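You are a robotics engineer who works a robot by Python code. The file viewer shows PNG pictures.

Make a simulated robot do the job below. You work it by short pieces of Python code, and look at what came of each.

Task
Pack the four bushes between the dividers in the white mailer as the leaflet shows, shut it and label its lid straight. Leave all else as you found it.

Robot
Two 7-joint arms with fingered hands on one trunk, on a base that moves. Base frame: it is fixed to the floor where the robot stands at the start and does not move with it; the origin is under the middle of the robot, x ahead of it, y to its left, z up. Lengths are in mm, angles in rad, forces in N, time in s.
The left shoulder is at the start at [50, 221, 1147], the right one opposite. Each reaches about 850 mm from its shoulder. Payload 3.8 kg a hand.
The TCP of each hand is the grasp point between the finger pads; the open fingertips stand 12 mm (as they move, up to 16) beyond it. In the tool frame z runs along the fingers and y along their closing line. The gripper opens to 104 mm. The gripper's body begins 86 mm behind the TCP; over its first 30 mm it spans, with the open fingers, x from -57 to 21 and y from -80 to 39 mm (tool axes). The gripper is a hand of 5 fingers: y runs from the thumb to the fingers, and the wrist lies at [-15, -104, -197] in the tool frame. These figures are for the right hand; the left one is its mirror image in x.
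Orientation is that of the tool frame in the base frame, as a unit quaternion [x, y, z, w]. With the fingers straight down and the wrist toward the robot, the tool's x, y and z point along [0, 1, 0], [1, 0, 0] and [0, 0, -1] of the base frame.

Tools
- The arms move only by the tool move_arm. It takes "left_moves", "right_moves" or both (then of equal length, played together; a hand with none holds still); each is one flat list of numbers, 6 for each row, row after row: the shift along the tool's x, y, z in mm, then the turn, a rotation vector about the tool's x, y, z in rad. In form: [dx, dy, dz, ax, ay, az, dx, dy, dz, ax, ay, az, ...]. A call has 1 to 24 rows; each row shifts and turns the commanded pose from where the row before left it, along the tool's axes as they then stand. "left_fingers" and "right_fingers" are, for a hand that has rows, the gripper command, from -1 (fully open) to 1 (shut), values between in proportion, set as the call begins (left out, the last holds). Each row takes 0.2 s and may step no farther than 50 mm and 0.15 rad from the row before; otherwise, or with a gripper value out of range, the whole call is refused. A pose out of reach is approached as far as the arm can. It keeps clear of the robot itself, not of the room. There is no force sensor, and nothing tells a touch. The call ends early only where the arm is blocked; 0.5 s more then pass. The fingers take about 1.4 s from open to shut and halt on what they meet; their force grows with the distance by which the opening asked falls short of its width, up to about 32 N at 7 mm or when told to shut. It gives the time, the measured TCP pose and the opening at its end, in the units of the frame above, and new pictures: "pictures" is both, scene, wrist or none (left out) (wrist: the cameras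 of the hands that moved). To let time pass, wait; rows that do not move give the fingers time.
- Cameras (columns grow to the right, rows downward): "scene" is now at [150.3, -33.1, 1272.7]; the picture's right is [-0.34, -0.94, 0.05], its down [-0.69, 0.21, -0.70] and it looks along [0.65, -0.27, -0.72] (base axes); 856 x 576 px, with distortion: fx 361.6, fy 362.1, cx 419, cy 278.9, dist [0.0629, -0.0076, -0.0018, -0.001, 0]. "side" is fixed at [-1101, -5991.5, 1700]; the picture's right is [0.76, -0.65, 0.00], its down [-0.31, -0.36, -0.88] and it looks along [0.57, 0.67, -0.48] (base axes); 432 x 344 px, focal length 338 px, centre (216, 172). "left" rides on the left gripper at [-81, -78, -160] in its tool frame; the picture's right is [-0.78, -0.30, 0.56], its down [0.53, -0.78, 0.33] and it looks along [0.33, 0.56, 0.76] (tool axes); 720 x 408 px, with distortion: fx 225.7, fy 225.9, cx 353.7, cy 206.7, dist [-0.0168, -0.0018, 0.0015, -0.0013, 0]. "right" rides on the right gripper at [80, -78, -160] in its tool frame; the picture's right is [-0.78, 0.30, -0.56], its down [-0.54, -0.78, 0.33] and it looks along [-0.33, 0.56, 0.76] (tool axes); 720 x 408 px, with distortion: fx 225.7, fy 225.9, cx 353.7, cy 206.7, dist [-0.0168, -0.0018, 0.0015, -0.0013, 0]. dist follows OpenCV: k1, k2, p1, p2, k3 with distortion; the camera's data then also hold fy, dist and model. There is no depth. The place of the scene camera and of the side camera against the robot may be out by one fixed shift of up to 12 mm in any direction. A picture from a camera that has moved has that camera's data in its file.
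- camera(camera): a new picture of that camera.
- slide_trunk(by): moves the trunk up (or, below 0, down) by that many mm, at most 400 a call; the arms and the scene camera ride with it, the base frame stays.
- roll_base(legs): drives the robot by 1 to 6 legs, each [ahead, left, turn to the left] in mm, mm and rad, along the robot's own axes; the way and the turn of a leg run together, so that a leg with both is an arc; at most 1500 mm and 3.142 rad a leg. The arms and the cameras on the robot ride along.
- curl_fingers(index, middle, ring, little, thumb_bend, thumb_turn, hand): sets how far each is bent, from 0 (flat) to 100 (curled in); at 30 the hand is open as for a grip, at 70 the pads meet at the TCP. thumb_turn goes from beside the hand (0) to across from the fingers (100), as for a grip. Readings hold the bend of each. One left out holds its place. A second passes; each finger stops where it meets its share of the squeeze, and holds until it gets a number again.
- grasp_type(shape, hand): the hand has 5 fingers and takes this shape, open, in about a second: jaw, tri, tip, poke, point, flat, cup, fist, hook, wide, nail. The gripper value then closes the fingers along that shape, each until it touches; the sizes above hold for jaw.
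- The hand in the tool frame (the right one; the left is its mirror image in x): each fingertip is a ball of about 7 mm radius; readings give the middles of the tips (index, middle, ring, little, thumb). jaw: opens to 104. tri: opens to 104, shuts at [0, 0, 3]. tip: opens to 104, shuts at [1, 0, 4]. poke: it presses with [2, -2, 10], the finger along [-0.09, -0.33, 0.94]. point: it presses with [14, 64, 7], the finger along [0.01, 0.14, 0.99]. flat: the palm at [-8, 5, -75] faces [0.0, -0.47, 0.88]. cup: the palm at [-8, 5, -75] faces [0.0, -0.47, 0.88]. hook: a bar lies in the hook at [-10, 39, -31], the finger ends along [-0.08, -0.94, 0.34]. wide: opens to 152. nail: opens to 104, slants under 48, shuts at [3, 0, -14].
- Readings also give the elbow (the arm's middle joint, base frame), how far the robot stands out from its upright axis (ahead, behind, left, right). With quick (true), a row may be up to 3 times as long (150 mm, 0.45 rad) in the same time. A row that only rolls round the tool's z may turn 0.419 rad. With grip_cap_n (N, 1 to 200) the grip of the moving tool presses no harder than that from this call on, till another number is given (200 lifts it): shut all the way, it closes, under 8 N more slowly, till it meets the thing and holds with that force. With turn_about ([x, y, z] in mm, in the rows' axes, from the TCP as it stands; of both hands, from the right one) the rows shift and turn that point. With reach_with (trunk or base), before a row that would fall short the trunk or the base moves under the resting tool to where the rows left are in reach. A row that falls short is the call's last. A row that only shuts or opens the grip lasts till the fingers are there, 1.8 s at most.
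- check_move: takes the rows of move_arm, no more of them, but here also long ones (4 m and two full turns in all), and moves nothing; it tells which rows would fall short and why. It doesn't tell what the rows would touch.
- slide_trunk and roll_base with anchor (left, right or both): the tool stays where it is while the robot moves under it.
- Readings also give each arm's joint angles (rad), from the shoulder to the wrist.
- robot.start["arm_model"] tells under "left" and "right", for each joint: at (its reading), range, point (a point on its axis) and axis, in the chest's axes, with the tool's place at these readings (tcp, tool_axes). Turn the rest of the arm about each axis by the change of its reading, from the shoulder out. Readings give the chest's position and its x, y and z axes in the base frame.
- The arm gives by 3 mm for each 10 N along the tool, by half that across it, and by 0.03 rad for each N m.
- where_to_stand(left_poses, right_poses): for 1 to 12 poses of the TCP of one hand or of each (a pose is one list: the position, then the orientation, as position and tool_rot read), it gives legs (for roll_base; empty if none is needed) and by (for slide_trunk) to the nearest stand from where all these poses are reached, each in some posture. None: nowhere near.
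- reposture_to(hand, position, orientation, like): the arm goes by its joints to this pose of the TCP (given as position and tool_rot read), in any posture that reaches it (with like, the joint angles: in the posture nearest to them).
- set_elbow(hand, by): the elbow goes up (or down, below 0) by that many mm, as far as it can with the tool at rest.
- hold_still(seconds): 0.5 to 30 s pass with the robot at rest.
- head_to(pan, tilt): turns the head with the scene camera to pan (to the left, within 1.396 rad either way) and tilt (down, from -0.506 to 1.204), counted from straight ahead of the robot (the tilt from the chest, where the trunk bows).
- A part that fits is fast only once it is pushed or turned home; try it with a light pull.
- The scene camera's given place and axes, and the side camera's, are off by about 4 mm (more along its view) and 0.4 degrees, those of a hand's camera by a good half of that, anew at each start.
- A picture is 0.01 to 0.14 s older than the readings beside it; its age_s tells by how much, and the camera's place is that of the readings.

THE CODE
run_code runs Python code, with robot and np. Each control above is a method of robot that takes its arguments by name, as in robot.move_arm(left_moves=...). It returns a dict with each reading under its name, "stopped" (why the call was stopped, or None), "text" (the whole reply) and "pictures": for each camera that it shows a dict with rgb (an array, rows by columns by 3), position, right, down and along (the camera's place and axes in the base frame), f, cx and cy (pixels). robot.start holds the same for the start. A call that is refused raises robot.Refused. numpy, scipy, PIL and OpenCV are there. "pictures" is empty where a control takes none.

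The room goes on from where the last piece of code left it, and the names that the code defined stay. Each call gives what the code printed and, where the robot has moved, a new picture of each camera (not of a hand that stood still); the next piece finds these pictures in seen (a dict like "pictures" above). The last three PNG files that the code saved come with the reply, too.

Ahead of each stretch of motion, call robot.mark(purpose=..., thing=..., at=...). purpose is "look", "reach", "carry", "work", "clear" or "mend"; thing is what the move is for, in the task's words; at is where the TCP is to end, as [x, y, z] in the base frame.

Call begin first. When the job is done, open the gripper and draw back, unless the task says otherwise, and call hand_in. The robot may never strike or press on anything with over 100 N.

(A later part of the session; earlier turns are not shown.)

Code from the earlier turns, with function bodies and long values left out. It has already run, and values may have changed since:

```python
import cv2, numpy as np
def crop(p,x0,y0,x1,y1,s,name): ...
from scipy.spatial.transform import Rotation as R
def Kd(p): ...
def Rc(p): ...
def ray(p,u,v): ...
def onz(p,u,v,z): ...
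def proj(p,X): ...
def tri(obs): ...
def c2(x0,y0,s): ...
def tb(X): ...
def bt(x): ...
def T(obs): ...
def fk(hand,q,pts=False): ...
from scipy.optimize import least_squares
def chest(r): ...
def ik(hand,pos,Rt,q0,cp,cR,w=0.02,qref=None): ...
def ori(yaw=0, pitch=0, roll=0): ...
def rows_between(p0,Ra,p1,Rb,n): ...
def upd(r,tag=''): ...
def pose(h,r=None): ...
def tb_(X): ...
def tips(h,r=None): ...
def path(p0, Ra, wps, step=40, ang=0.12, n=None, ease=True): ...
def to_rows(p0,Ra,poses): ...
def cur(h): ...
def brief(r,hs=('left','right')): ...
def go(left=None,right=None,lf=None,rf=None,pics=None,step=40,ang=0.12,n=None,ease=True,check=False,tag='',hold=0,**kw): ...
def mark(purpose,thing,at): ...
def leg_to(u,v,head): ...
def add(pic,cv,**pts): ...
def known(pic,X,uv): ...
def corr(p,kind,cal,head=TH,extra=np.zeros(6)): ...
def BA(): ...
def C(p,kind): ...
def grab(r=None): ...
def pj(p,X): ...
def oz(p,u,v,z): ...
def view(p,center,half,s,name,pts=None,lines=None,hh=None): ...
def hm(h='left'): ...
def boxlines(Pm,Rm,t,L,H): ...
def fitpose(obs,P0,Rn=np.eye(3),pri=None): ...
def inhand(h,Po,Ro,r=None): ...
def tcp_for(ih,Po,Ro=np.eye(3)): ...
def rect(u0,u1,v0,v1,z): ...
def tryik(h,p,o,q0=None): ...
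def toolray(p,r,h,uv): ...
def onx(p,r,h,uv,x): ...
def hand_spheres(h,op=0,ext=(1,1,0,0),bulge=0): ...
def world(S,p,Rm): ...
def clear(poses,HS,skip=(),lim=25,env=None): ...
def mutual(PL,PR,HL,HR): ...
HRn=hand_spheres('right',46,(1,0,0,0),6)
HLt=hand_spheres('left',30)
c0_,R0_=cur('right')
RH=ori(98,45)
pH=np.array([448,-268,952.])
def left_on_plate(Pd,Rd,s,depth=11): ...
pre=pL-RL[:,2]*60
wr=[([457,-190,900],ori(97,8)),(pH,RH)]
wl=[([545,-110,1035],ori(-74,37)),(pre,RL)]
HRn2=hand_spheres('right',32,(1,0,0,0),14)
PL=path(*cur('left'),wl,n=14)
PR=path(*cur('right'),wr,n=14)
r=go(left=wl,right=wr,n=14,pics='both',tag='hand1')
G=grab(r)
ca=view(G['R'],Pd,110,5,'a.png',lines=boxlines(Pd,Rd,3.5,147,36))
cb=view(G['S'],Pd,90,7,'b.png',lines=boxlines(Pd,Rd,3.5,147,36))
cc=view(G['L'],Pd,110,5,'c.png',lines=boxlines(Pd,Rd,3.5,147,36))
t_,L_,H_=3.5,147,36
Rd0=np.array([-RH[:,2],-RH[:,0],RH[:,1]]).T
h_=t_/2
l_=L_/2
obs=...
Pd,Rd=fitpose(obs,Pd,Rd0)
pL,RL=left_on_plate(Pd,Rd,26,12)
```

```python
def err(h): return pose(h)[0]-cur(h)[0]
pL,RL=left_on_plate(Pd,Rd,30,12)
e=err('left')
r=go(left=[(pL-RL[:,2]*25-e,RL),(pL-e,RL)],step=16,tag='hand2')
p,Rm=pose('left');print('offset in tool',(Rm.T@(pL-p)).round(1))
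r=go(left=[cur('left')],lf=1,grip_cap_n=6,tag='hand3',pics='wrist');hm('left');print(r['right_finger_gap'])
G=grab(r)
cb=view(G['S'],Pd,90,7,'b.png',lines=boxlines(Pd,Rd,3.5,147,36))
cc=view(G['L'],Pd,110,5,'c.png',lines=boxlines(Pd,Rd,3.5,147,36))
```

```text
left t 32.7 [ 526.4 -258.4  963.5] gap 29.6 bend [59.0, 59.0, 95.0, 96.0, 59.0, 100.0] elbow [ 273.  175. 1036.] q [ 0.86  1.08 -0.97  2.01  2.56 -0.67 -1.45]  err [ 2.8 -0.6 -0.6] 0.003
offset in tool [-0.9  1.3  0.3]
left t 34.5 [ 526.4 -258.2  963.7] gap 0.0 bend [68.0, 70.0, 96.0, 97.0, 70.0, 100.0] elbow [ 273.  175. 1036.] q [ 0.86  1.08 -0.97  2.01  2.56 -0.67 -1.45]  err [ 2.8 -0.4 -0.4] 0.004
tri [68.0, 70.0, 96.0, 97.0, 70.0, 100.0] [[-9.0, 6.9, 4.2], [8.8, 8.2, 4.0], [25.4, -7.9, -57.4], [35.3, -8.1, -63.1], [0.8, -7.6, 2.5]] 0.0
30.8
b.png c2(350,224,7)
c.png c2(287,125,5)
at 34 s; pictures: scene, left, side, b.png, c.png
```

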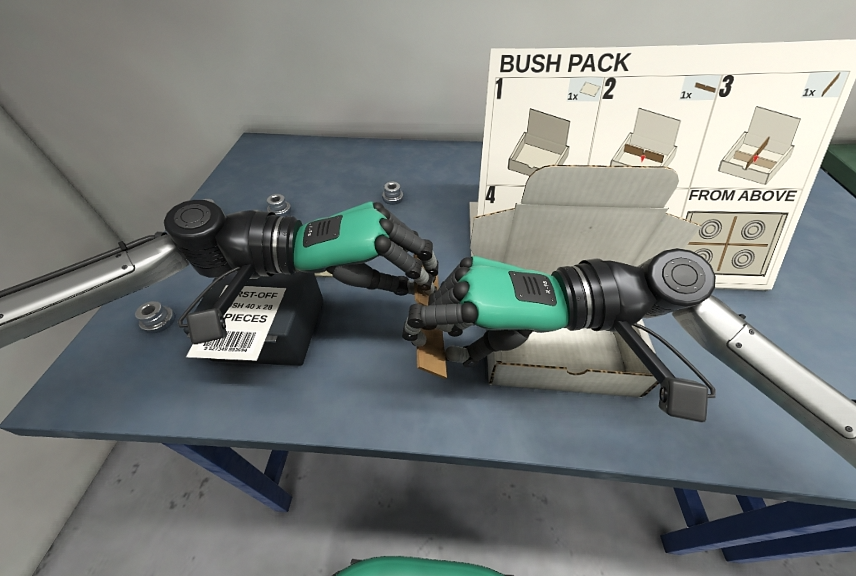

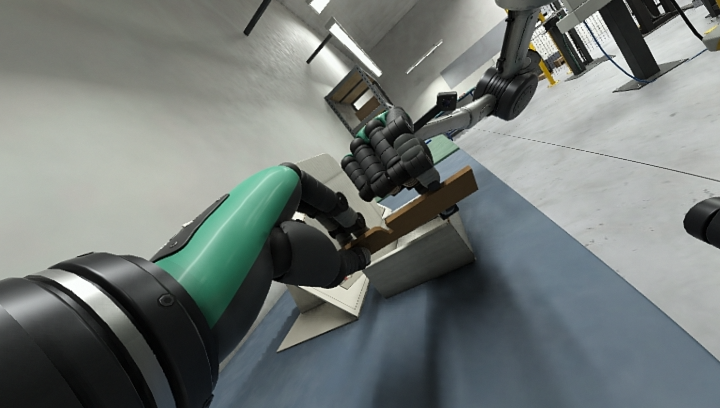

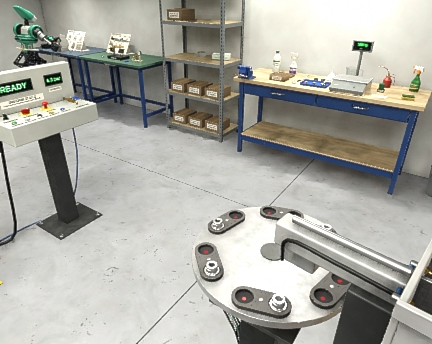

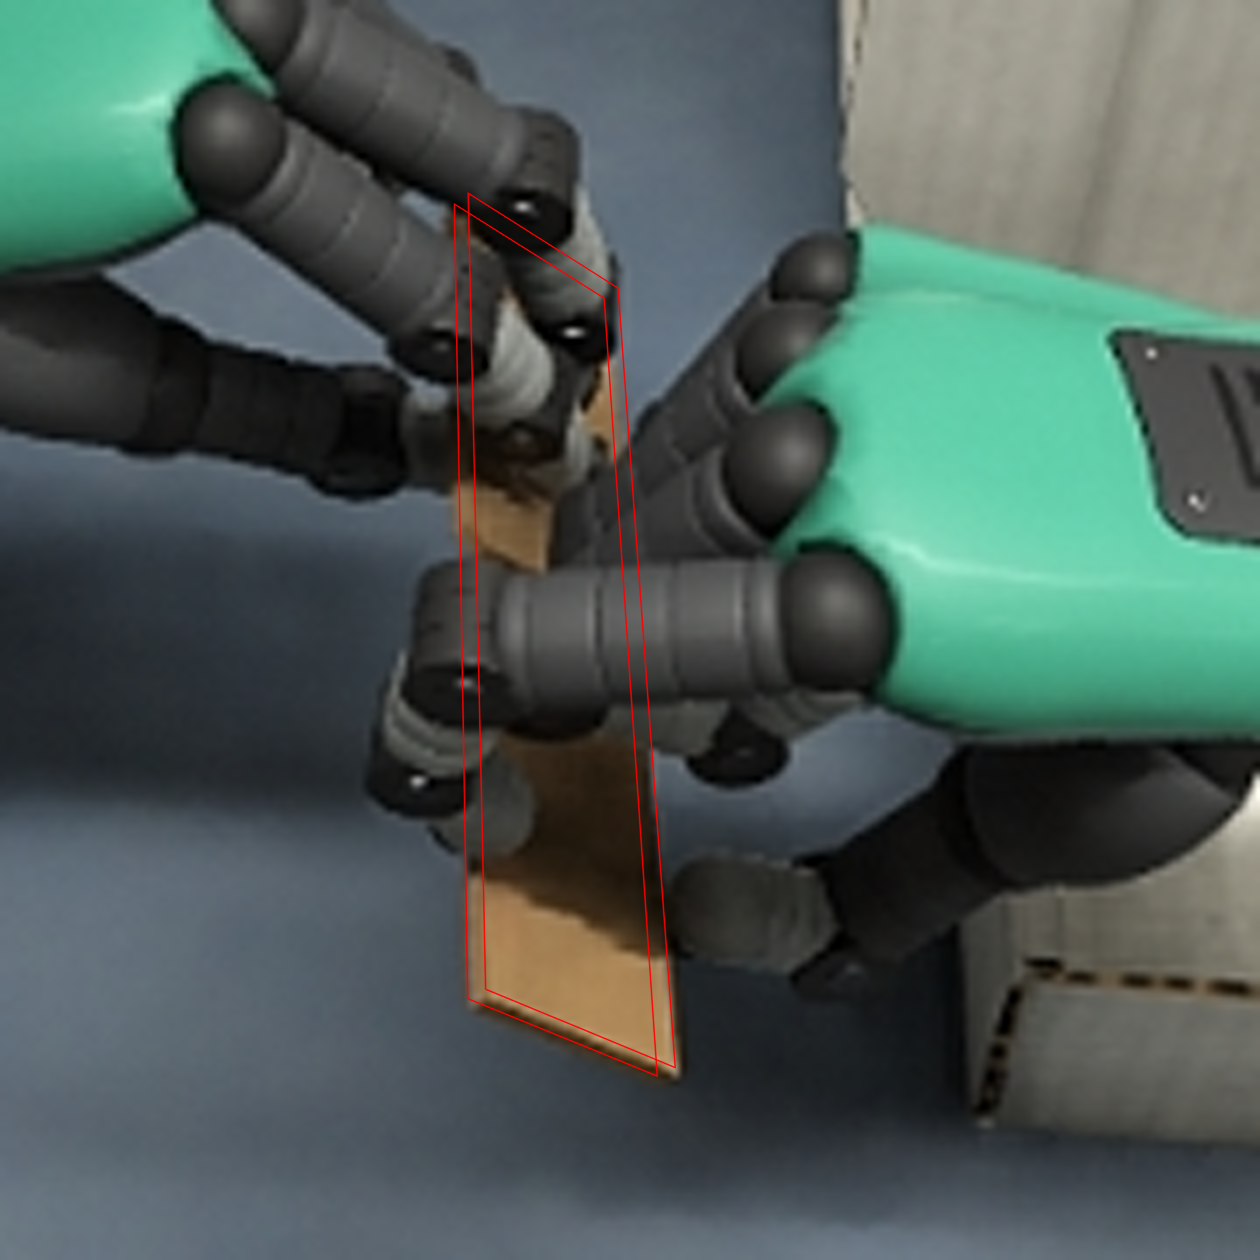

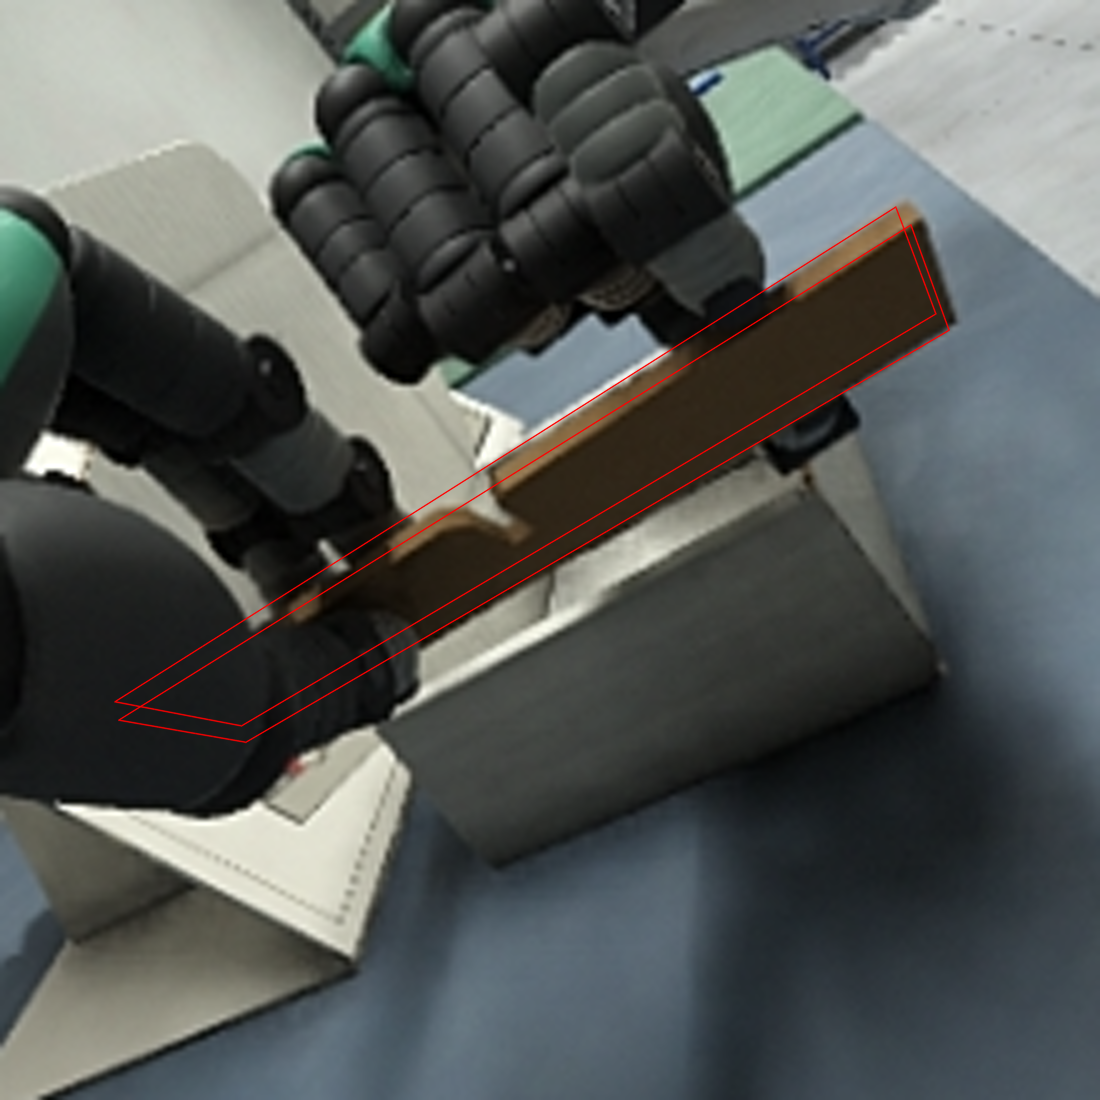

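```python
IH=inhand('left',Pd,Rd)
r=go(right=[cur('right')],rf=-0.05,tag='hand4');hm('right')
p0,Rr=cur('right');pl,Rl=cur('left')
wr=[(p0-Rr[:,2]*40,Rr),([450,-430,1005],ori(90,35)),([490,-625,975],ori(70,15))]
wl=[(pl+[0,3,0],Rl),([520,-255,962],ori(-55,28)),([515,-262,955],ori(-5,0))]
PL=path(*cur('left'),wl,n=20);PR=path(*cur('right'),wr,n=20)
print(clear(PL,HLt),clear(PR,HRn),mutual(PL,PR,HLt,HRn))
PS_=(np.array([[x,0,z,3] for x in np.linspace(-103,43,15) for z in (-12,24)]),['plate']*30)
print(clear(PL,PS_,lim=40),mutual(PL[3:],PR[3:],PS_,HRn))
go(left=wl,right=wr,check=True)
```

```text
right t 35.9 [ 449.2 -267.7  953.1] gap 54.3 bend [54.0, 93.0, 95.0, 97.0, 38.0, 100.0] elbow [ 265. -704.  955.] q [ 0.54  0.78 -0.66  2.1   2.07 -0.94 -1.13]  err [1.2 0.3 1.1] 0.005
nail [54.0, 93.0, 95.0, 97.0, 38.0, 100.0] [[-0.1, 33.9, -9.0], [-8.9, -4.3, -48.8], [-25.4, -6.8, -55.8], [-35.5, -7.8, -63.0], [-0.5, -34.6, -9.7]] 54.3
{} {} (19.7, 'f0', 'f3', 0)
{'wallF': (33.0, 'plate', 13), 'wallL': (22.5, 'plate', 19)} (30.2, 'plate', 'f0', 0)
15 rows; every row is in reach
left fingertips at the last pose, as now bent (base frame): [[578.0, -118.0, 951.0], [575.0, -100.0, 951.0], [560.0, -86.0, 1021.0], [556.0, -75.0, 1025.0], [562.0, -112.0, 952.0]]
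right fingertips at the last pose, as now bent (base frame): [[645.0, -435.0, 994.0], [651.0, -482.0, 1022.0], [667.0, -488.0, 1029.0], [677.0, -492.0, 1035.0], [641.0, -502.0, 977.0]]
at 36 s; pictures: scene, right, side
```

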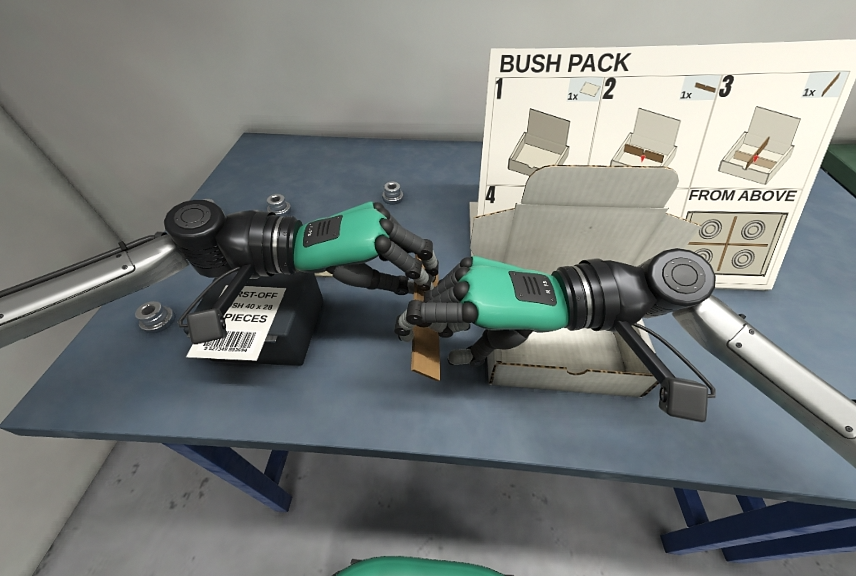

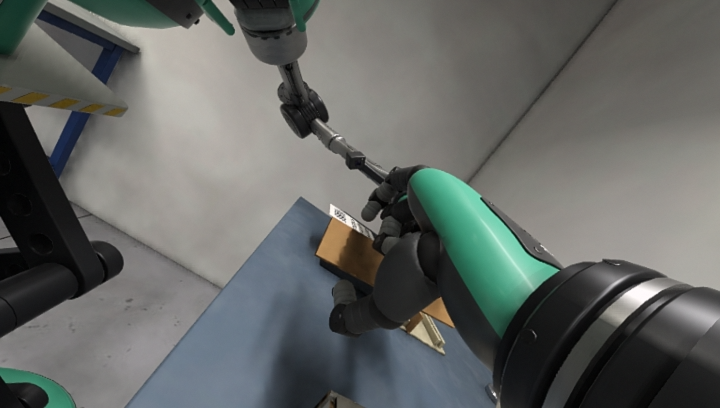

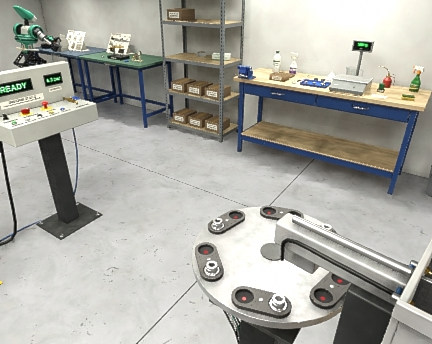

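```python
mark('mend','long divider',[515,-262,955])
r=go(left=wl,right=wr,n=20,pics='both',tag='hand5');hm('left')
G=grab(r)
p,Rm=pose('left');Pd=p+Rm@IH[0];Rd=Rm@IH[1]
ca=view(G['R'],Pd,90,6,'a.png',lines=boxlines(Pd,Rd,3.5,147,36))
cb=view(G['S'],Pd,90,7,'b.png',lines=boxlines(Pd,Rd,3.5,147,36),hh=60)
cc=view(G['L'],Pd+[0,-20,15],90,7,'c.png',lines=boxlines(Pd,Rd,3.5,147,36),hh=70)
```

```text
left t 40.3 [ 517.4 -263.3  955.2] gap 0.0 bend [70.0, 70.0, 100.0, 100.0, 70.0, 100.0] elbow [ 395.   85. 1086.] q [ 1.44  0.65 -1.31  2.3   0.81 -1.71  1.41]  err [ 2.4 -1.3  0.2] 0.004
right t 40.3 [ 489.  -623.8  975.1] gap 54.7 bend [54.0, 93.0, 95.0, 96.0, 38.0, 100.0] elbow [ 132. -789. 1055.] q [-0.33  1.18  0.68  1.97  2.09 -1.38 -1.03]  err [-1.   1.2  0.1] 0.005
tri [70.0, 70.0, 100.0, 100.0, 70.0, 100.0] [[-7.8, 5.5, 4.0], [8.4, 7.7, 3.9], [24.9, -4.2, -66.2], [37.0, -5.8, -69.3], [0.2, -8.7, 3.9]] 0.0
a.png c2(235,11,6)
b.png c2(363,251,7)
c.png c2(323,147,7)
at 40 s; pictures: scene, right, left, side, a.png, b.png, c.png
```

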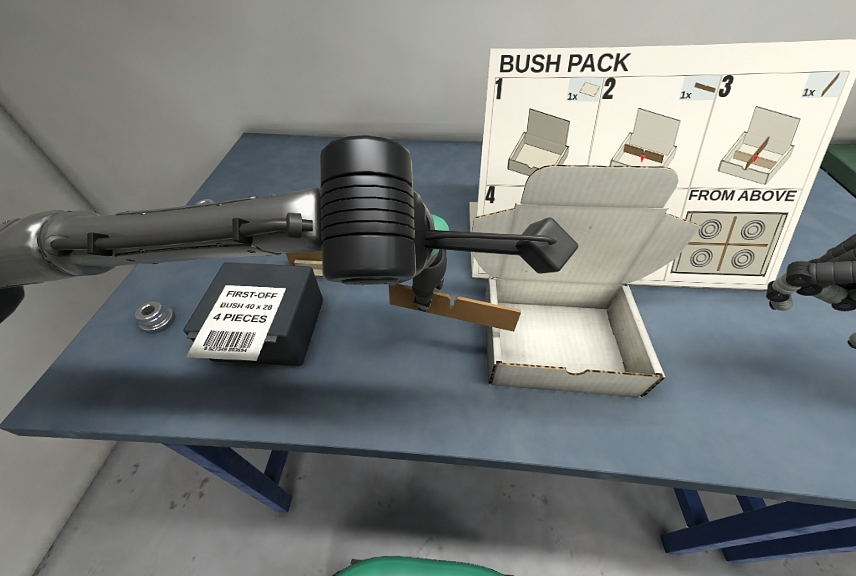

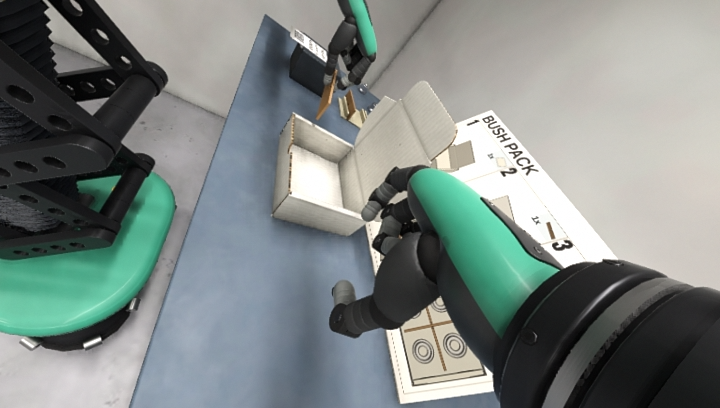

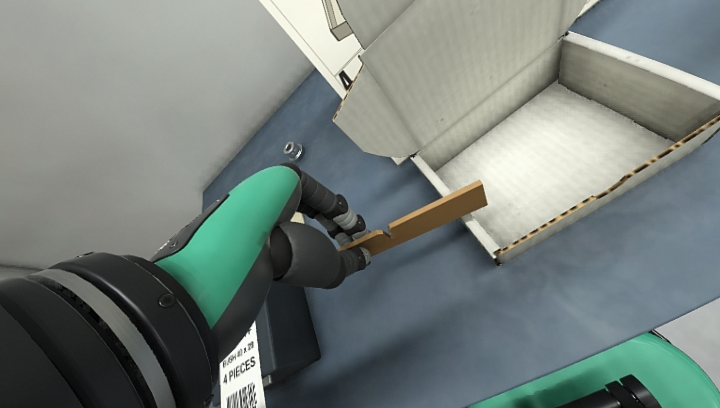

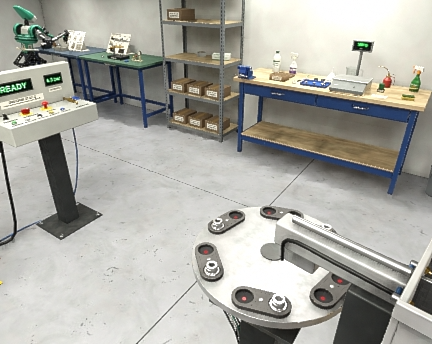

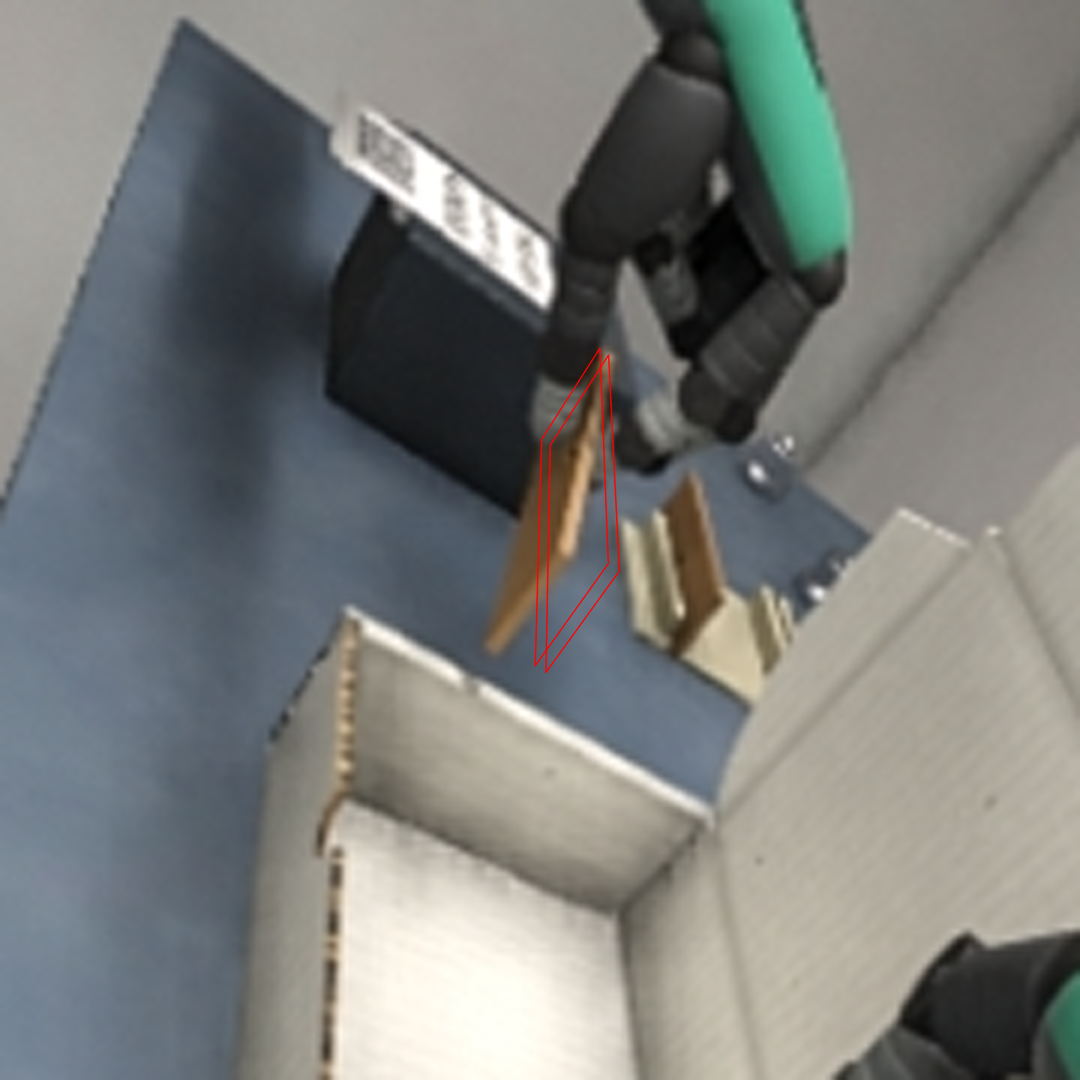

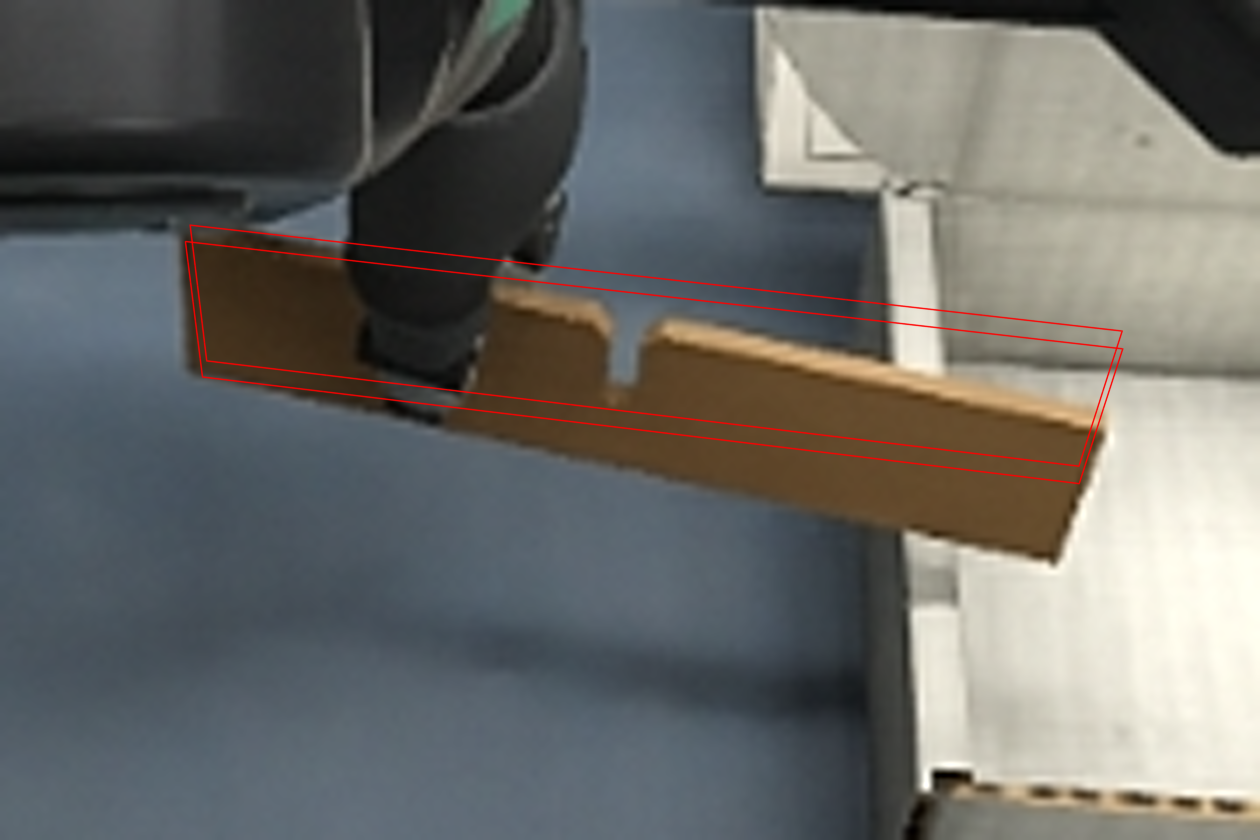

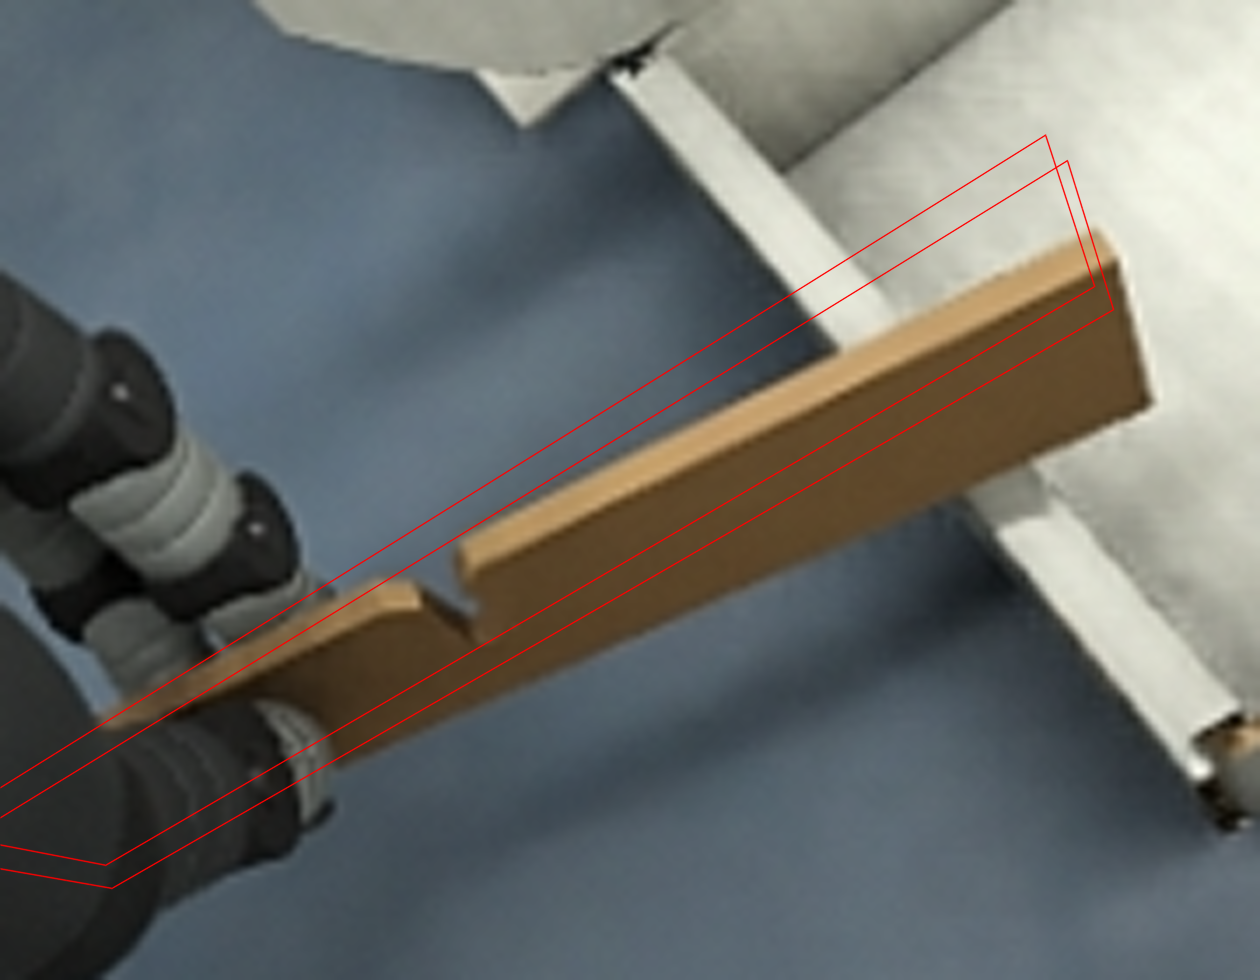

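```python
obs=[(G['S'],(h_,l_,H_),cb(183,221)),(G['S'],(-h_,l_,0),cb(191,373)),(G['S'],(h_,-l_,H_),cb(1106,414)),(G['S'],(-h_,-l_,H_),cb(1105,432)),(G['S'],(-h_,-l_,0),cb(1056,565)),
(G['L'],(h_,-l_,H_),cc(1098,229)),(G['L'],(-h_,-l_,H_),cc(1119,258)),(G['L'],(-h_,-l_,0),cc(1155,403)),(G['L'],(h_,-5.8,H_),cc(458,540)),(G['L'],(-h_,-5.8,H_),cc(470,567)),
(G['R'],(-h_,-l_,0),ca(484,648)),(G['R'],(h_,-l_,H_),ca(572,561))]
Pd,Rd=fitpose(obs,Pd,np.eye(3))
IH=inhand('left',Pd,Rd);print(IH[0])
view(G['L'],Pd+[0,-20,15],90,7,'c.png',lines=boxlines(Pd,Rd,3.5,147,36),hh=70)
pT,RT=tcp_for(IH,[529,-433.5,915]);print(pT,np.degrees(R.from_matrix(RT@ori(0).T).as_rotvec()))
pE,_=tcp_for(IH,[529,-433.5,855])
print(clear([(pT,RT),(pE,RT)],hand_spheres('left',20),lim=40),mutual([(pT,RT),(pE,RT)],[pose('right')]*2,HLt,HRn))
go(left=[(pT,RT),(pE,RT)],check=True)
```

```text
fit [ 511.4 -291.7  927.8] rot deg [  1.5   2.7 -10. ] res [ 1.  -1.2  0.1 -0.3  0.2 -2.3  0.1 -2.4  0.1 -1.5 -0.   1.2 -0.3  1.
  0.1  1.9  1.9  0.6  1.5  0.7  1.2  0.5  1.   0.2]
[-28.67676081  -3.53905577  27.45497236]
c.png c2(325,154,7)
[ 528.63195016 -403.95499024  941.75096207] [-1.53558664 -2.77665391  5.09775553]
{'lid': (25.1, 'f0', 0), 'flaps': (25.1, 'f0', 0), 'table': (19.4, 'th', 1), 'wallF': (20.1, 'th', 1), 'wallB': (27.8, 'f0', 1), 'wallL': (14.2, 'f3', 1)} (74.6, 'cam', 'f0', 1)
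7 rows; every row is in reach
left fingertips at the last pose, as now bent (base frame): [[630.0, -248.0, 879.0], [626.0, -232.0, 878.0], [605.0, -220.0, 947.0], [599.0, -210.0, 951.0], [614.0, -246.0, 879.0]]
at 40 s; pictures: scene, side, c.png
```

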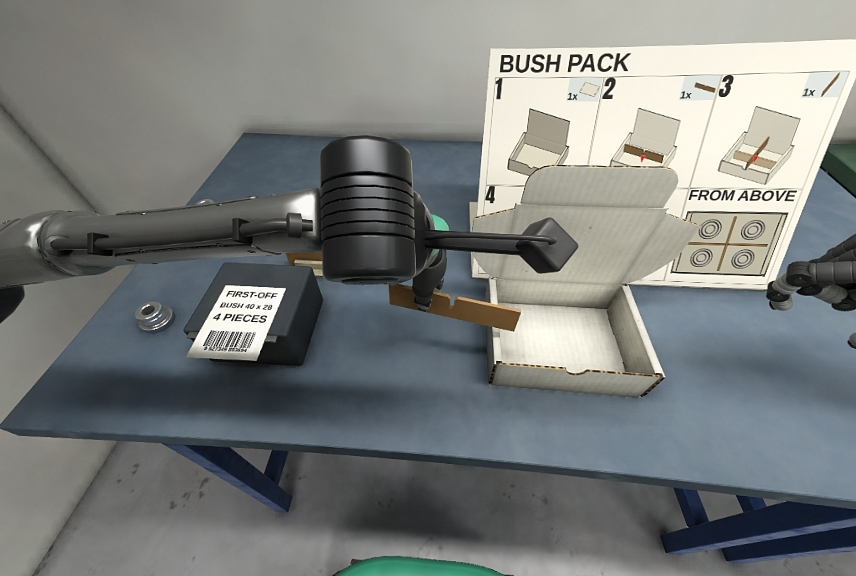

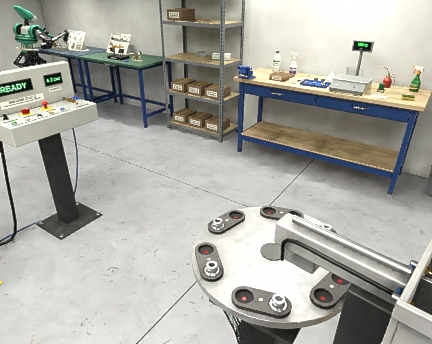

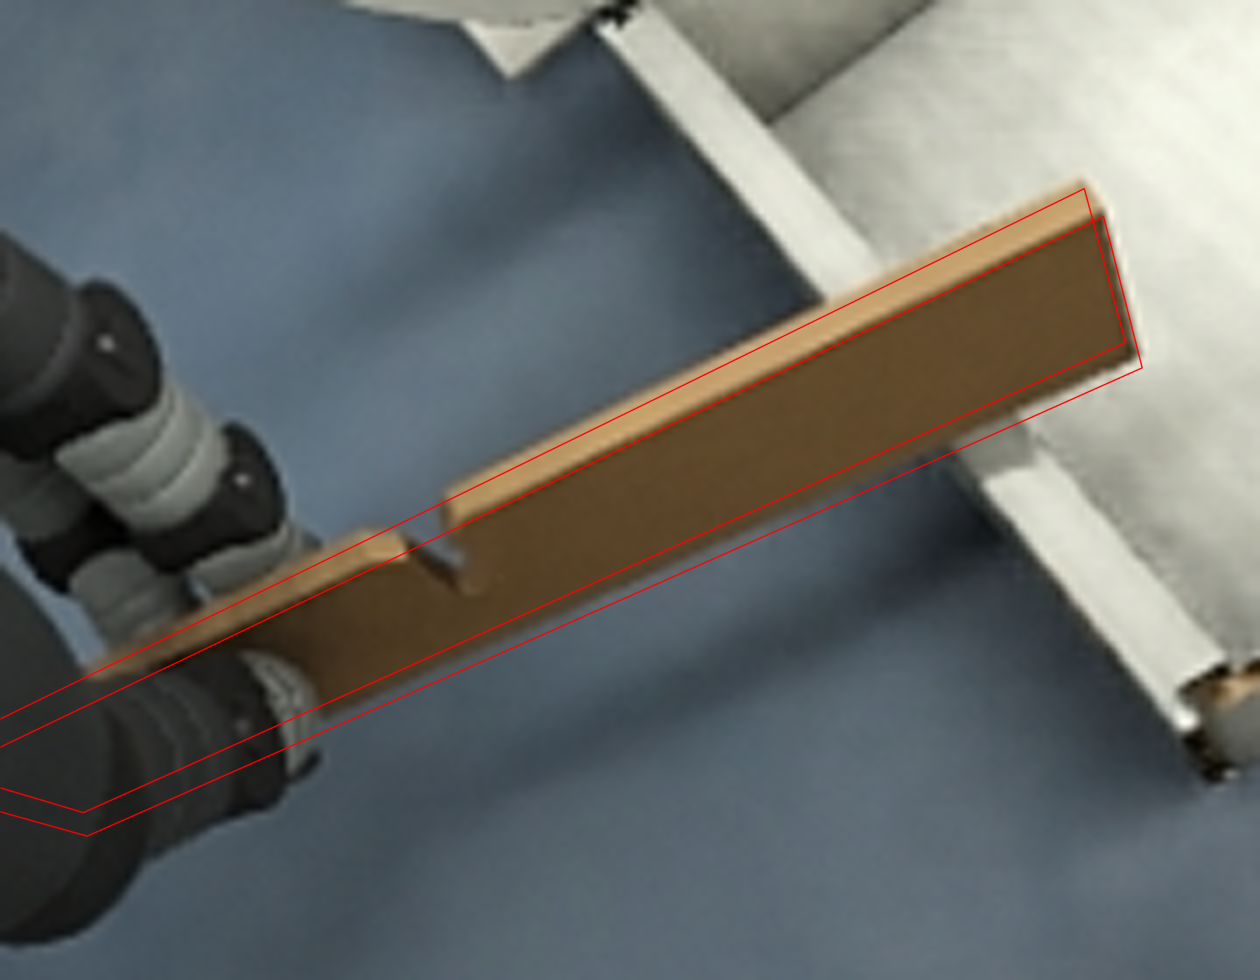

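```python
def fitpose2(obs,P0,Rn=np.eye(3),sig=1.5):
    cams=[];[cams.append(o[0]) for o in obs if not any(o[0] is c for c in cams)]
    def f(x):
        Rm=R.from_rotvec(x[3:6]).as_matrix()@Rn;res=[]
        for p,m,uv in obs:
            i=[k for k,c in enumerate(cams) if c is p][0]
            res.append((pj(p,x[:3]+Rm@np.array(m))[0]+x[6+2*i:8+2*i]-uv)/0.3)
        return np.r_[np.concatenate(res),x[6:]/sig]
    s=least_squares(f,np.r_[P0,np.zeros(3+2*len(cams))]);cov=np.linalg.inv(s.jac.T@s.jac)
    print('fit',s.x[:3].round(1),'rot deg',np.degrees(s.x[3:6]).round(1),'+-',np.degrees(np.sqrt(np.diag(cov))[3:6]).round(1),'shifts',s.x[6:].round(1),'res',(s.fun[:2*len(obs)]*.3).round(1))
    return s.x[:3],R.from_rotvec(s.x[3:6]).as_matrix()@Rn
Pd,Rd=fitpose2(obs,Pd)
IH=inhand('left',Pd,Rd)
pT,RT=tcp_for(IH,[529,-433.5,914]);e=err('left')
mark('carry','long divider',pE)
r=go(left=[(pT-e+[-2,50,10],RT),(pT-e,RT)],step=20,pics='both',tag='hover_long2');hm('left')
G=grab(r)
p,Rm=pose('left');Pd=p+Rm@IH[0];Rd=Rm@IH[1]
ca=view(G['R'],[528,-434,900],80,7,'a.png')
cb=view(G['S'],[528,-434,900],105,6,'b.png',hh=75)
cc=view(G['L'],[528,-450,900],125,5,'c.png',hh=120)
```

```text
fit [ 511.5 -291.9  930.4] rot deg [  1.1   1.  -10.6] +- [0.3 0.4 0.2] shifts [-0.6  2.4 -0.8 -1.  -1.4  1.4] res [ 0.2 -0.  -0.3  0.4  0.1 -0.2 -0.  -0.3  0.   0.   0.3  0.1  0.   0.2
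 -0.3  0.2  0.2 -0.3 -0.2 -0.1  0.3  0.4 -0.2 -0.5]
left t 42.5 [ 528.1 -403.4  938.3] gap 0.0 bend [70.0, 70.0, 100.0, 100.0, 70.0, 100.0] elbow [ 447.  -68. 1108.] q [ 1.57  0.11 -1.5   1.87  0.79 -1.8   1.74]  err [ 1.4 -0.8  0.2] 0.004
tri [70.0, 70.0, 100.0, 100.0, 70.0, 100.0] [[-7.8, 5.5, 4.0], [8.4, 7.7, 3.9], [24.9, -4.2, -66.2], [37.0, -5.8, -69.3], [0.2, -8.7, 3.9]] 0.0
a.png c2(246,86,7)
b.png c2(461,248,6)
c.png c2(297,116,5)
at 43 s; pictures: scene, left, side, a.png, b.png, c.png
```

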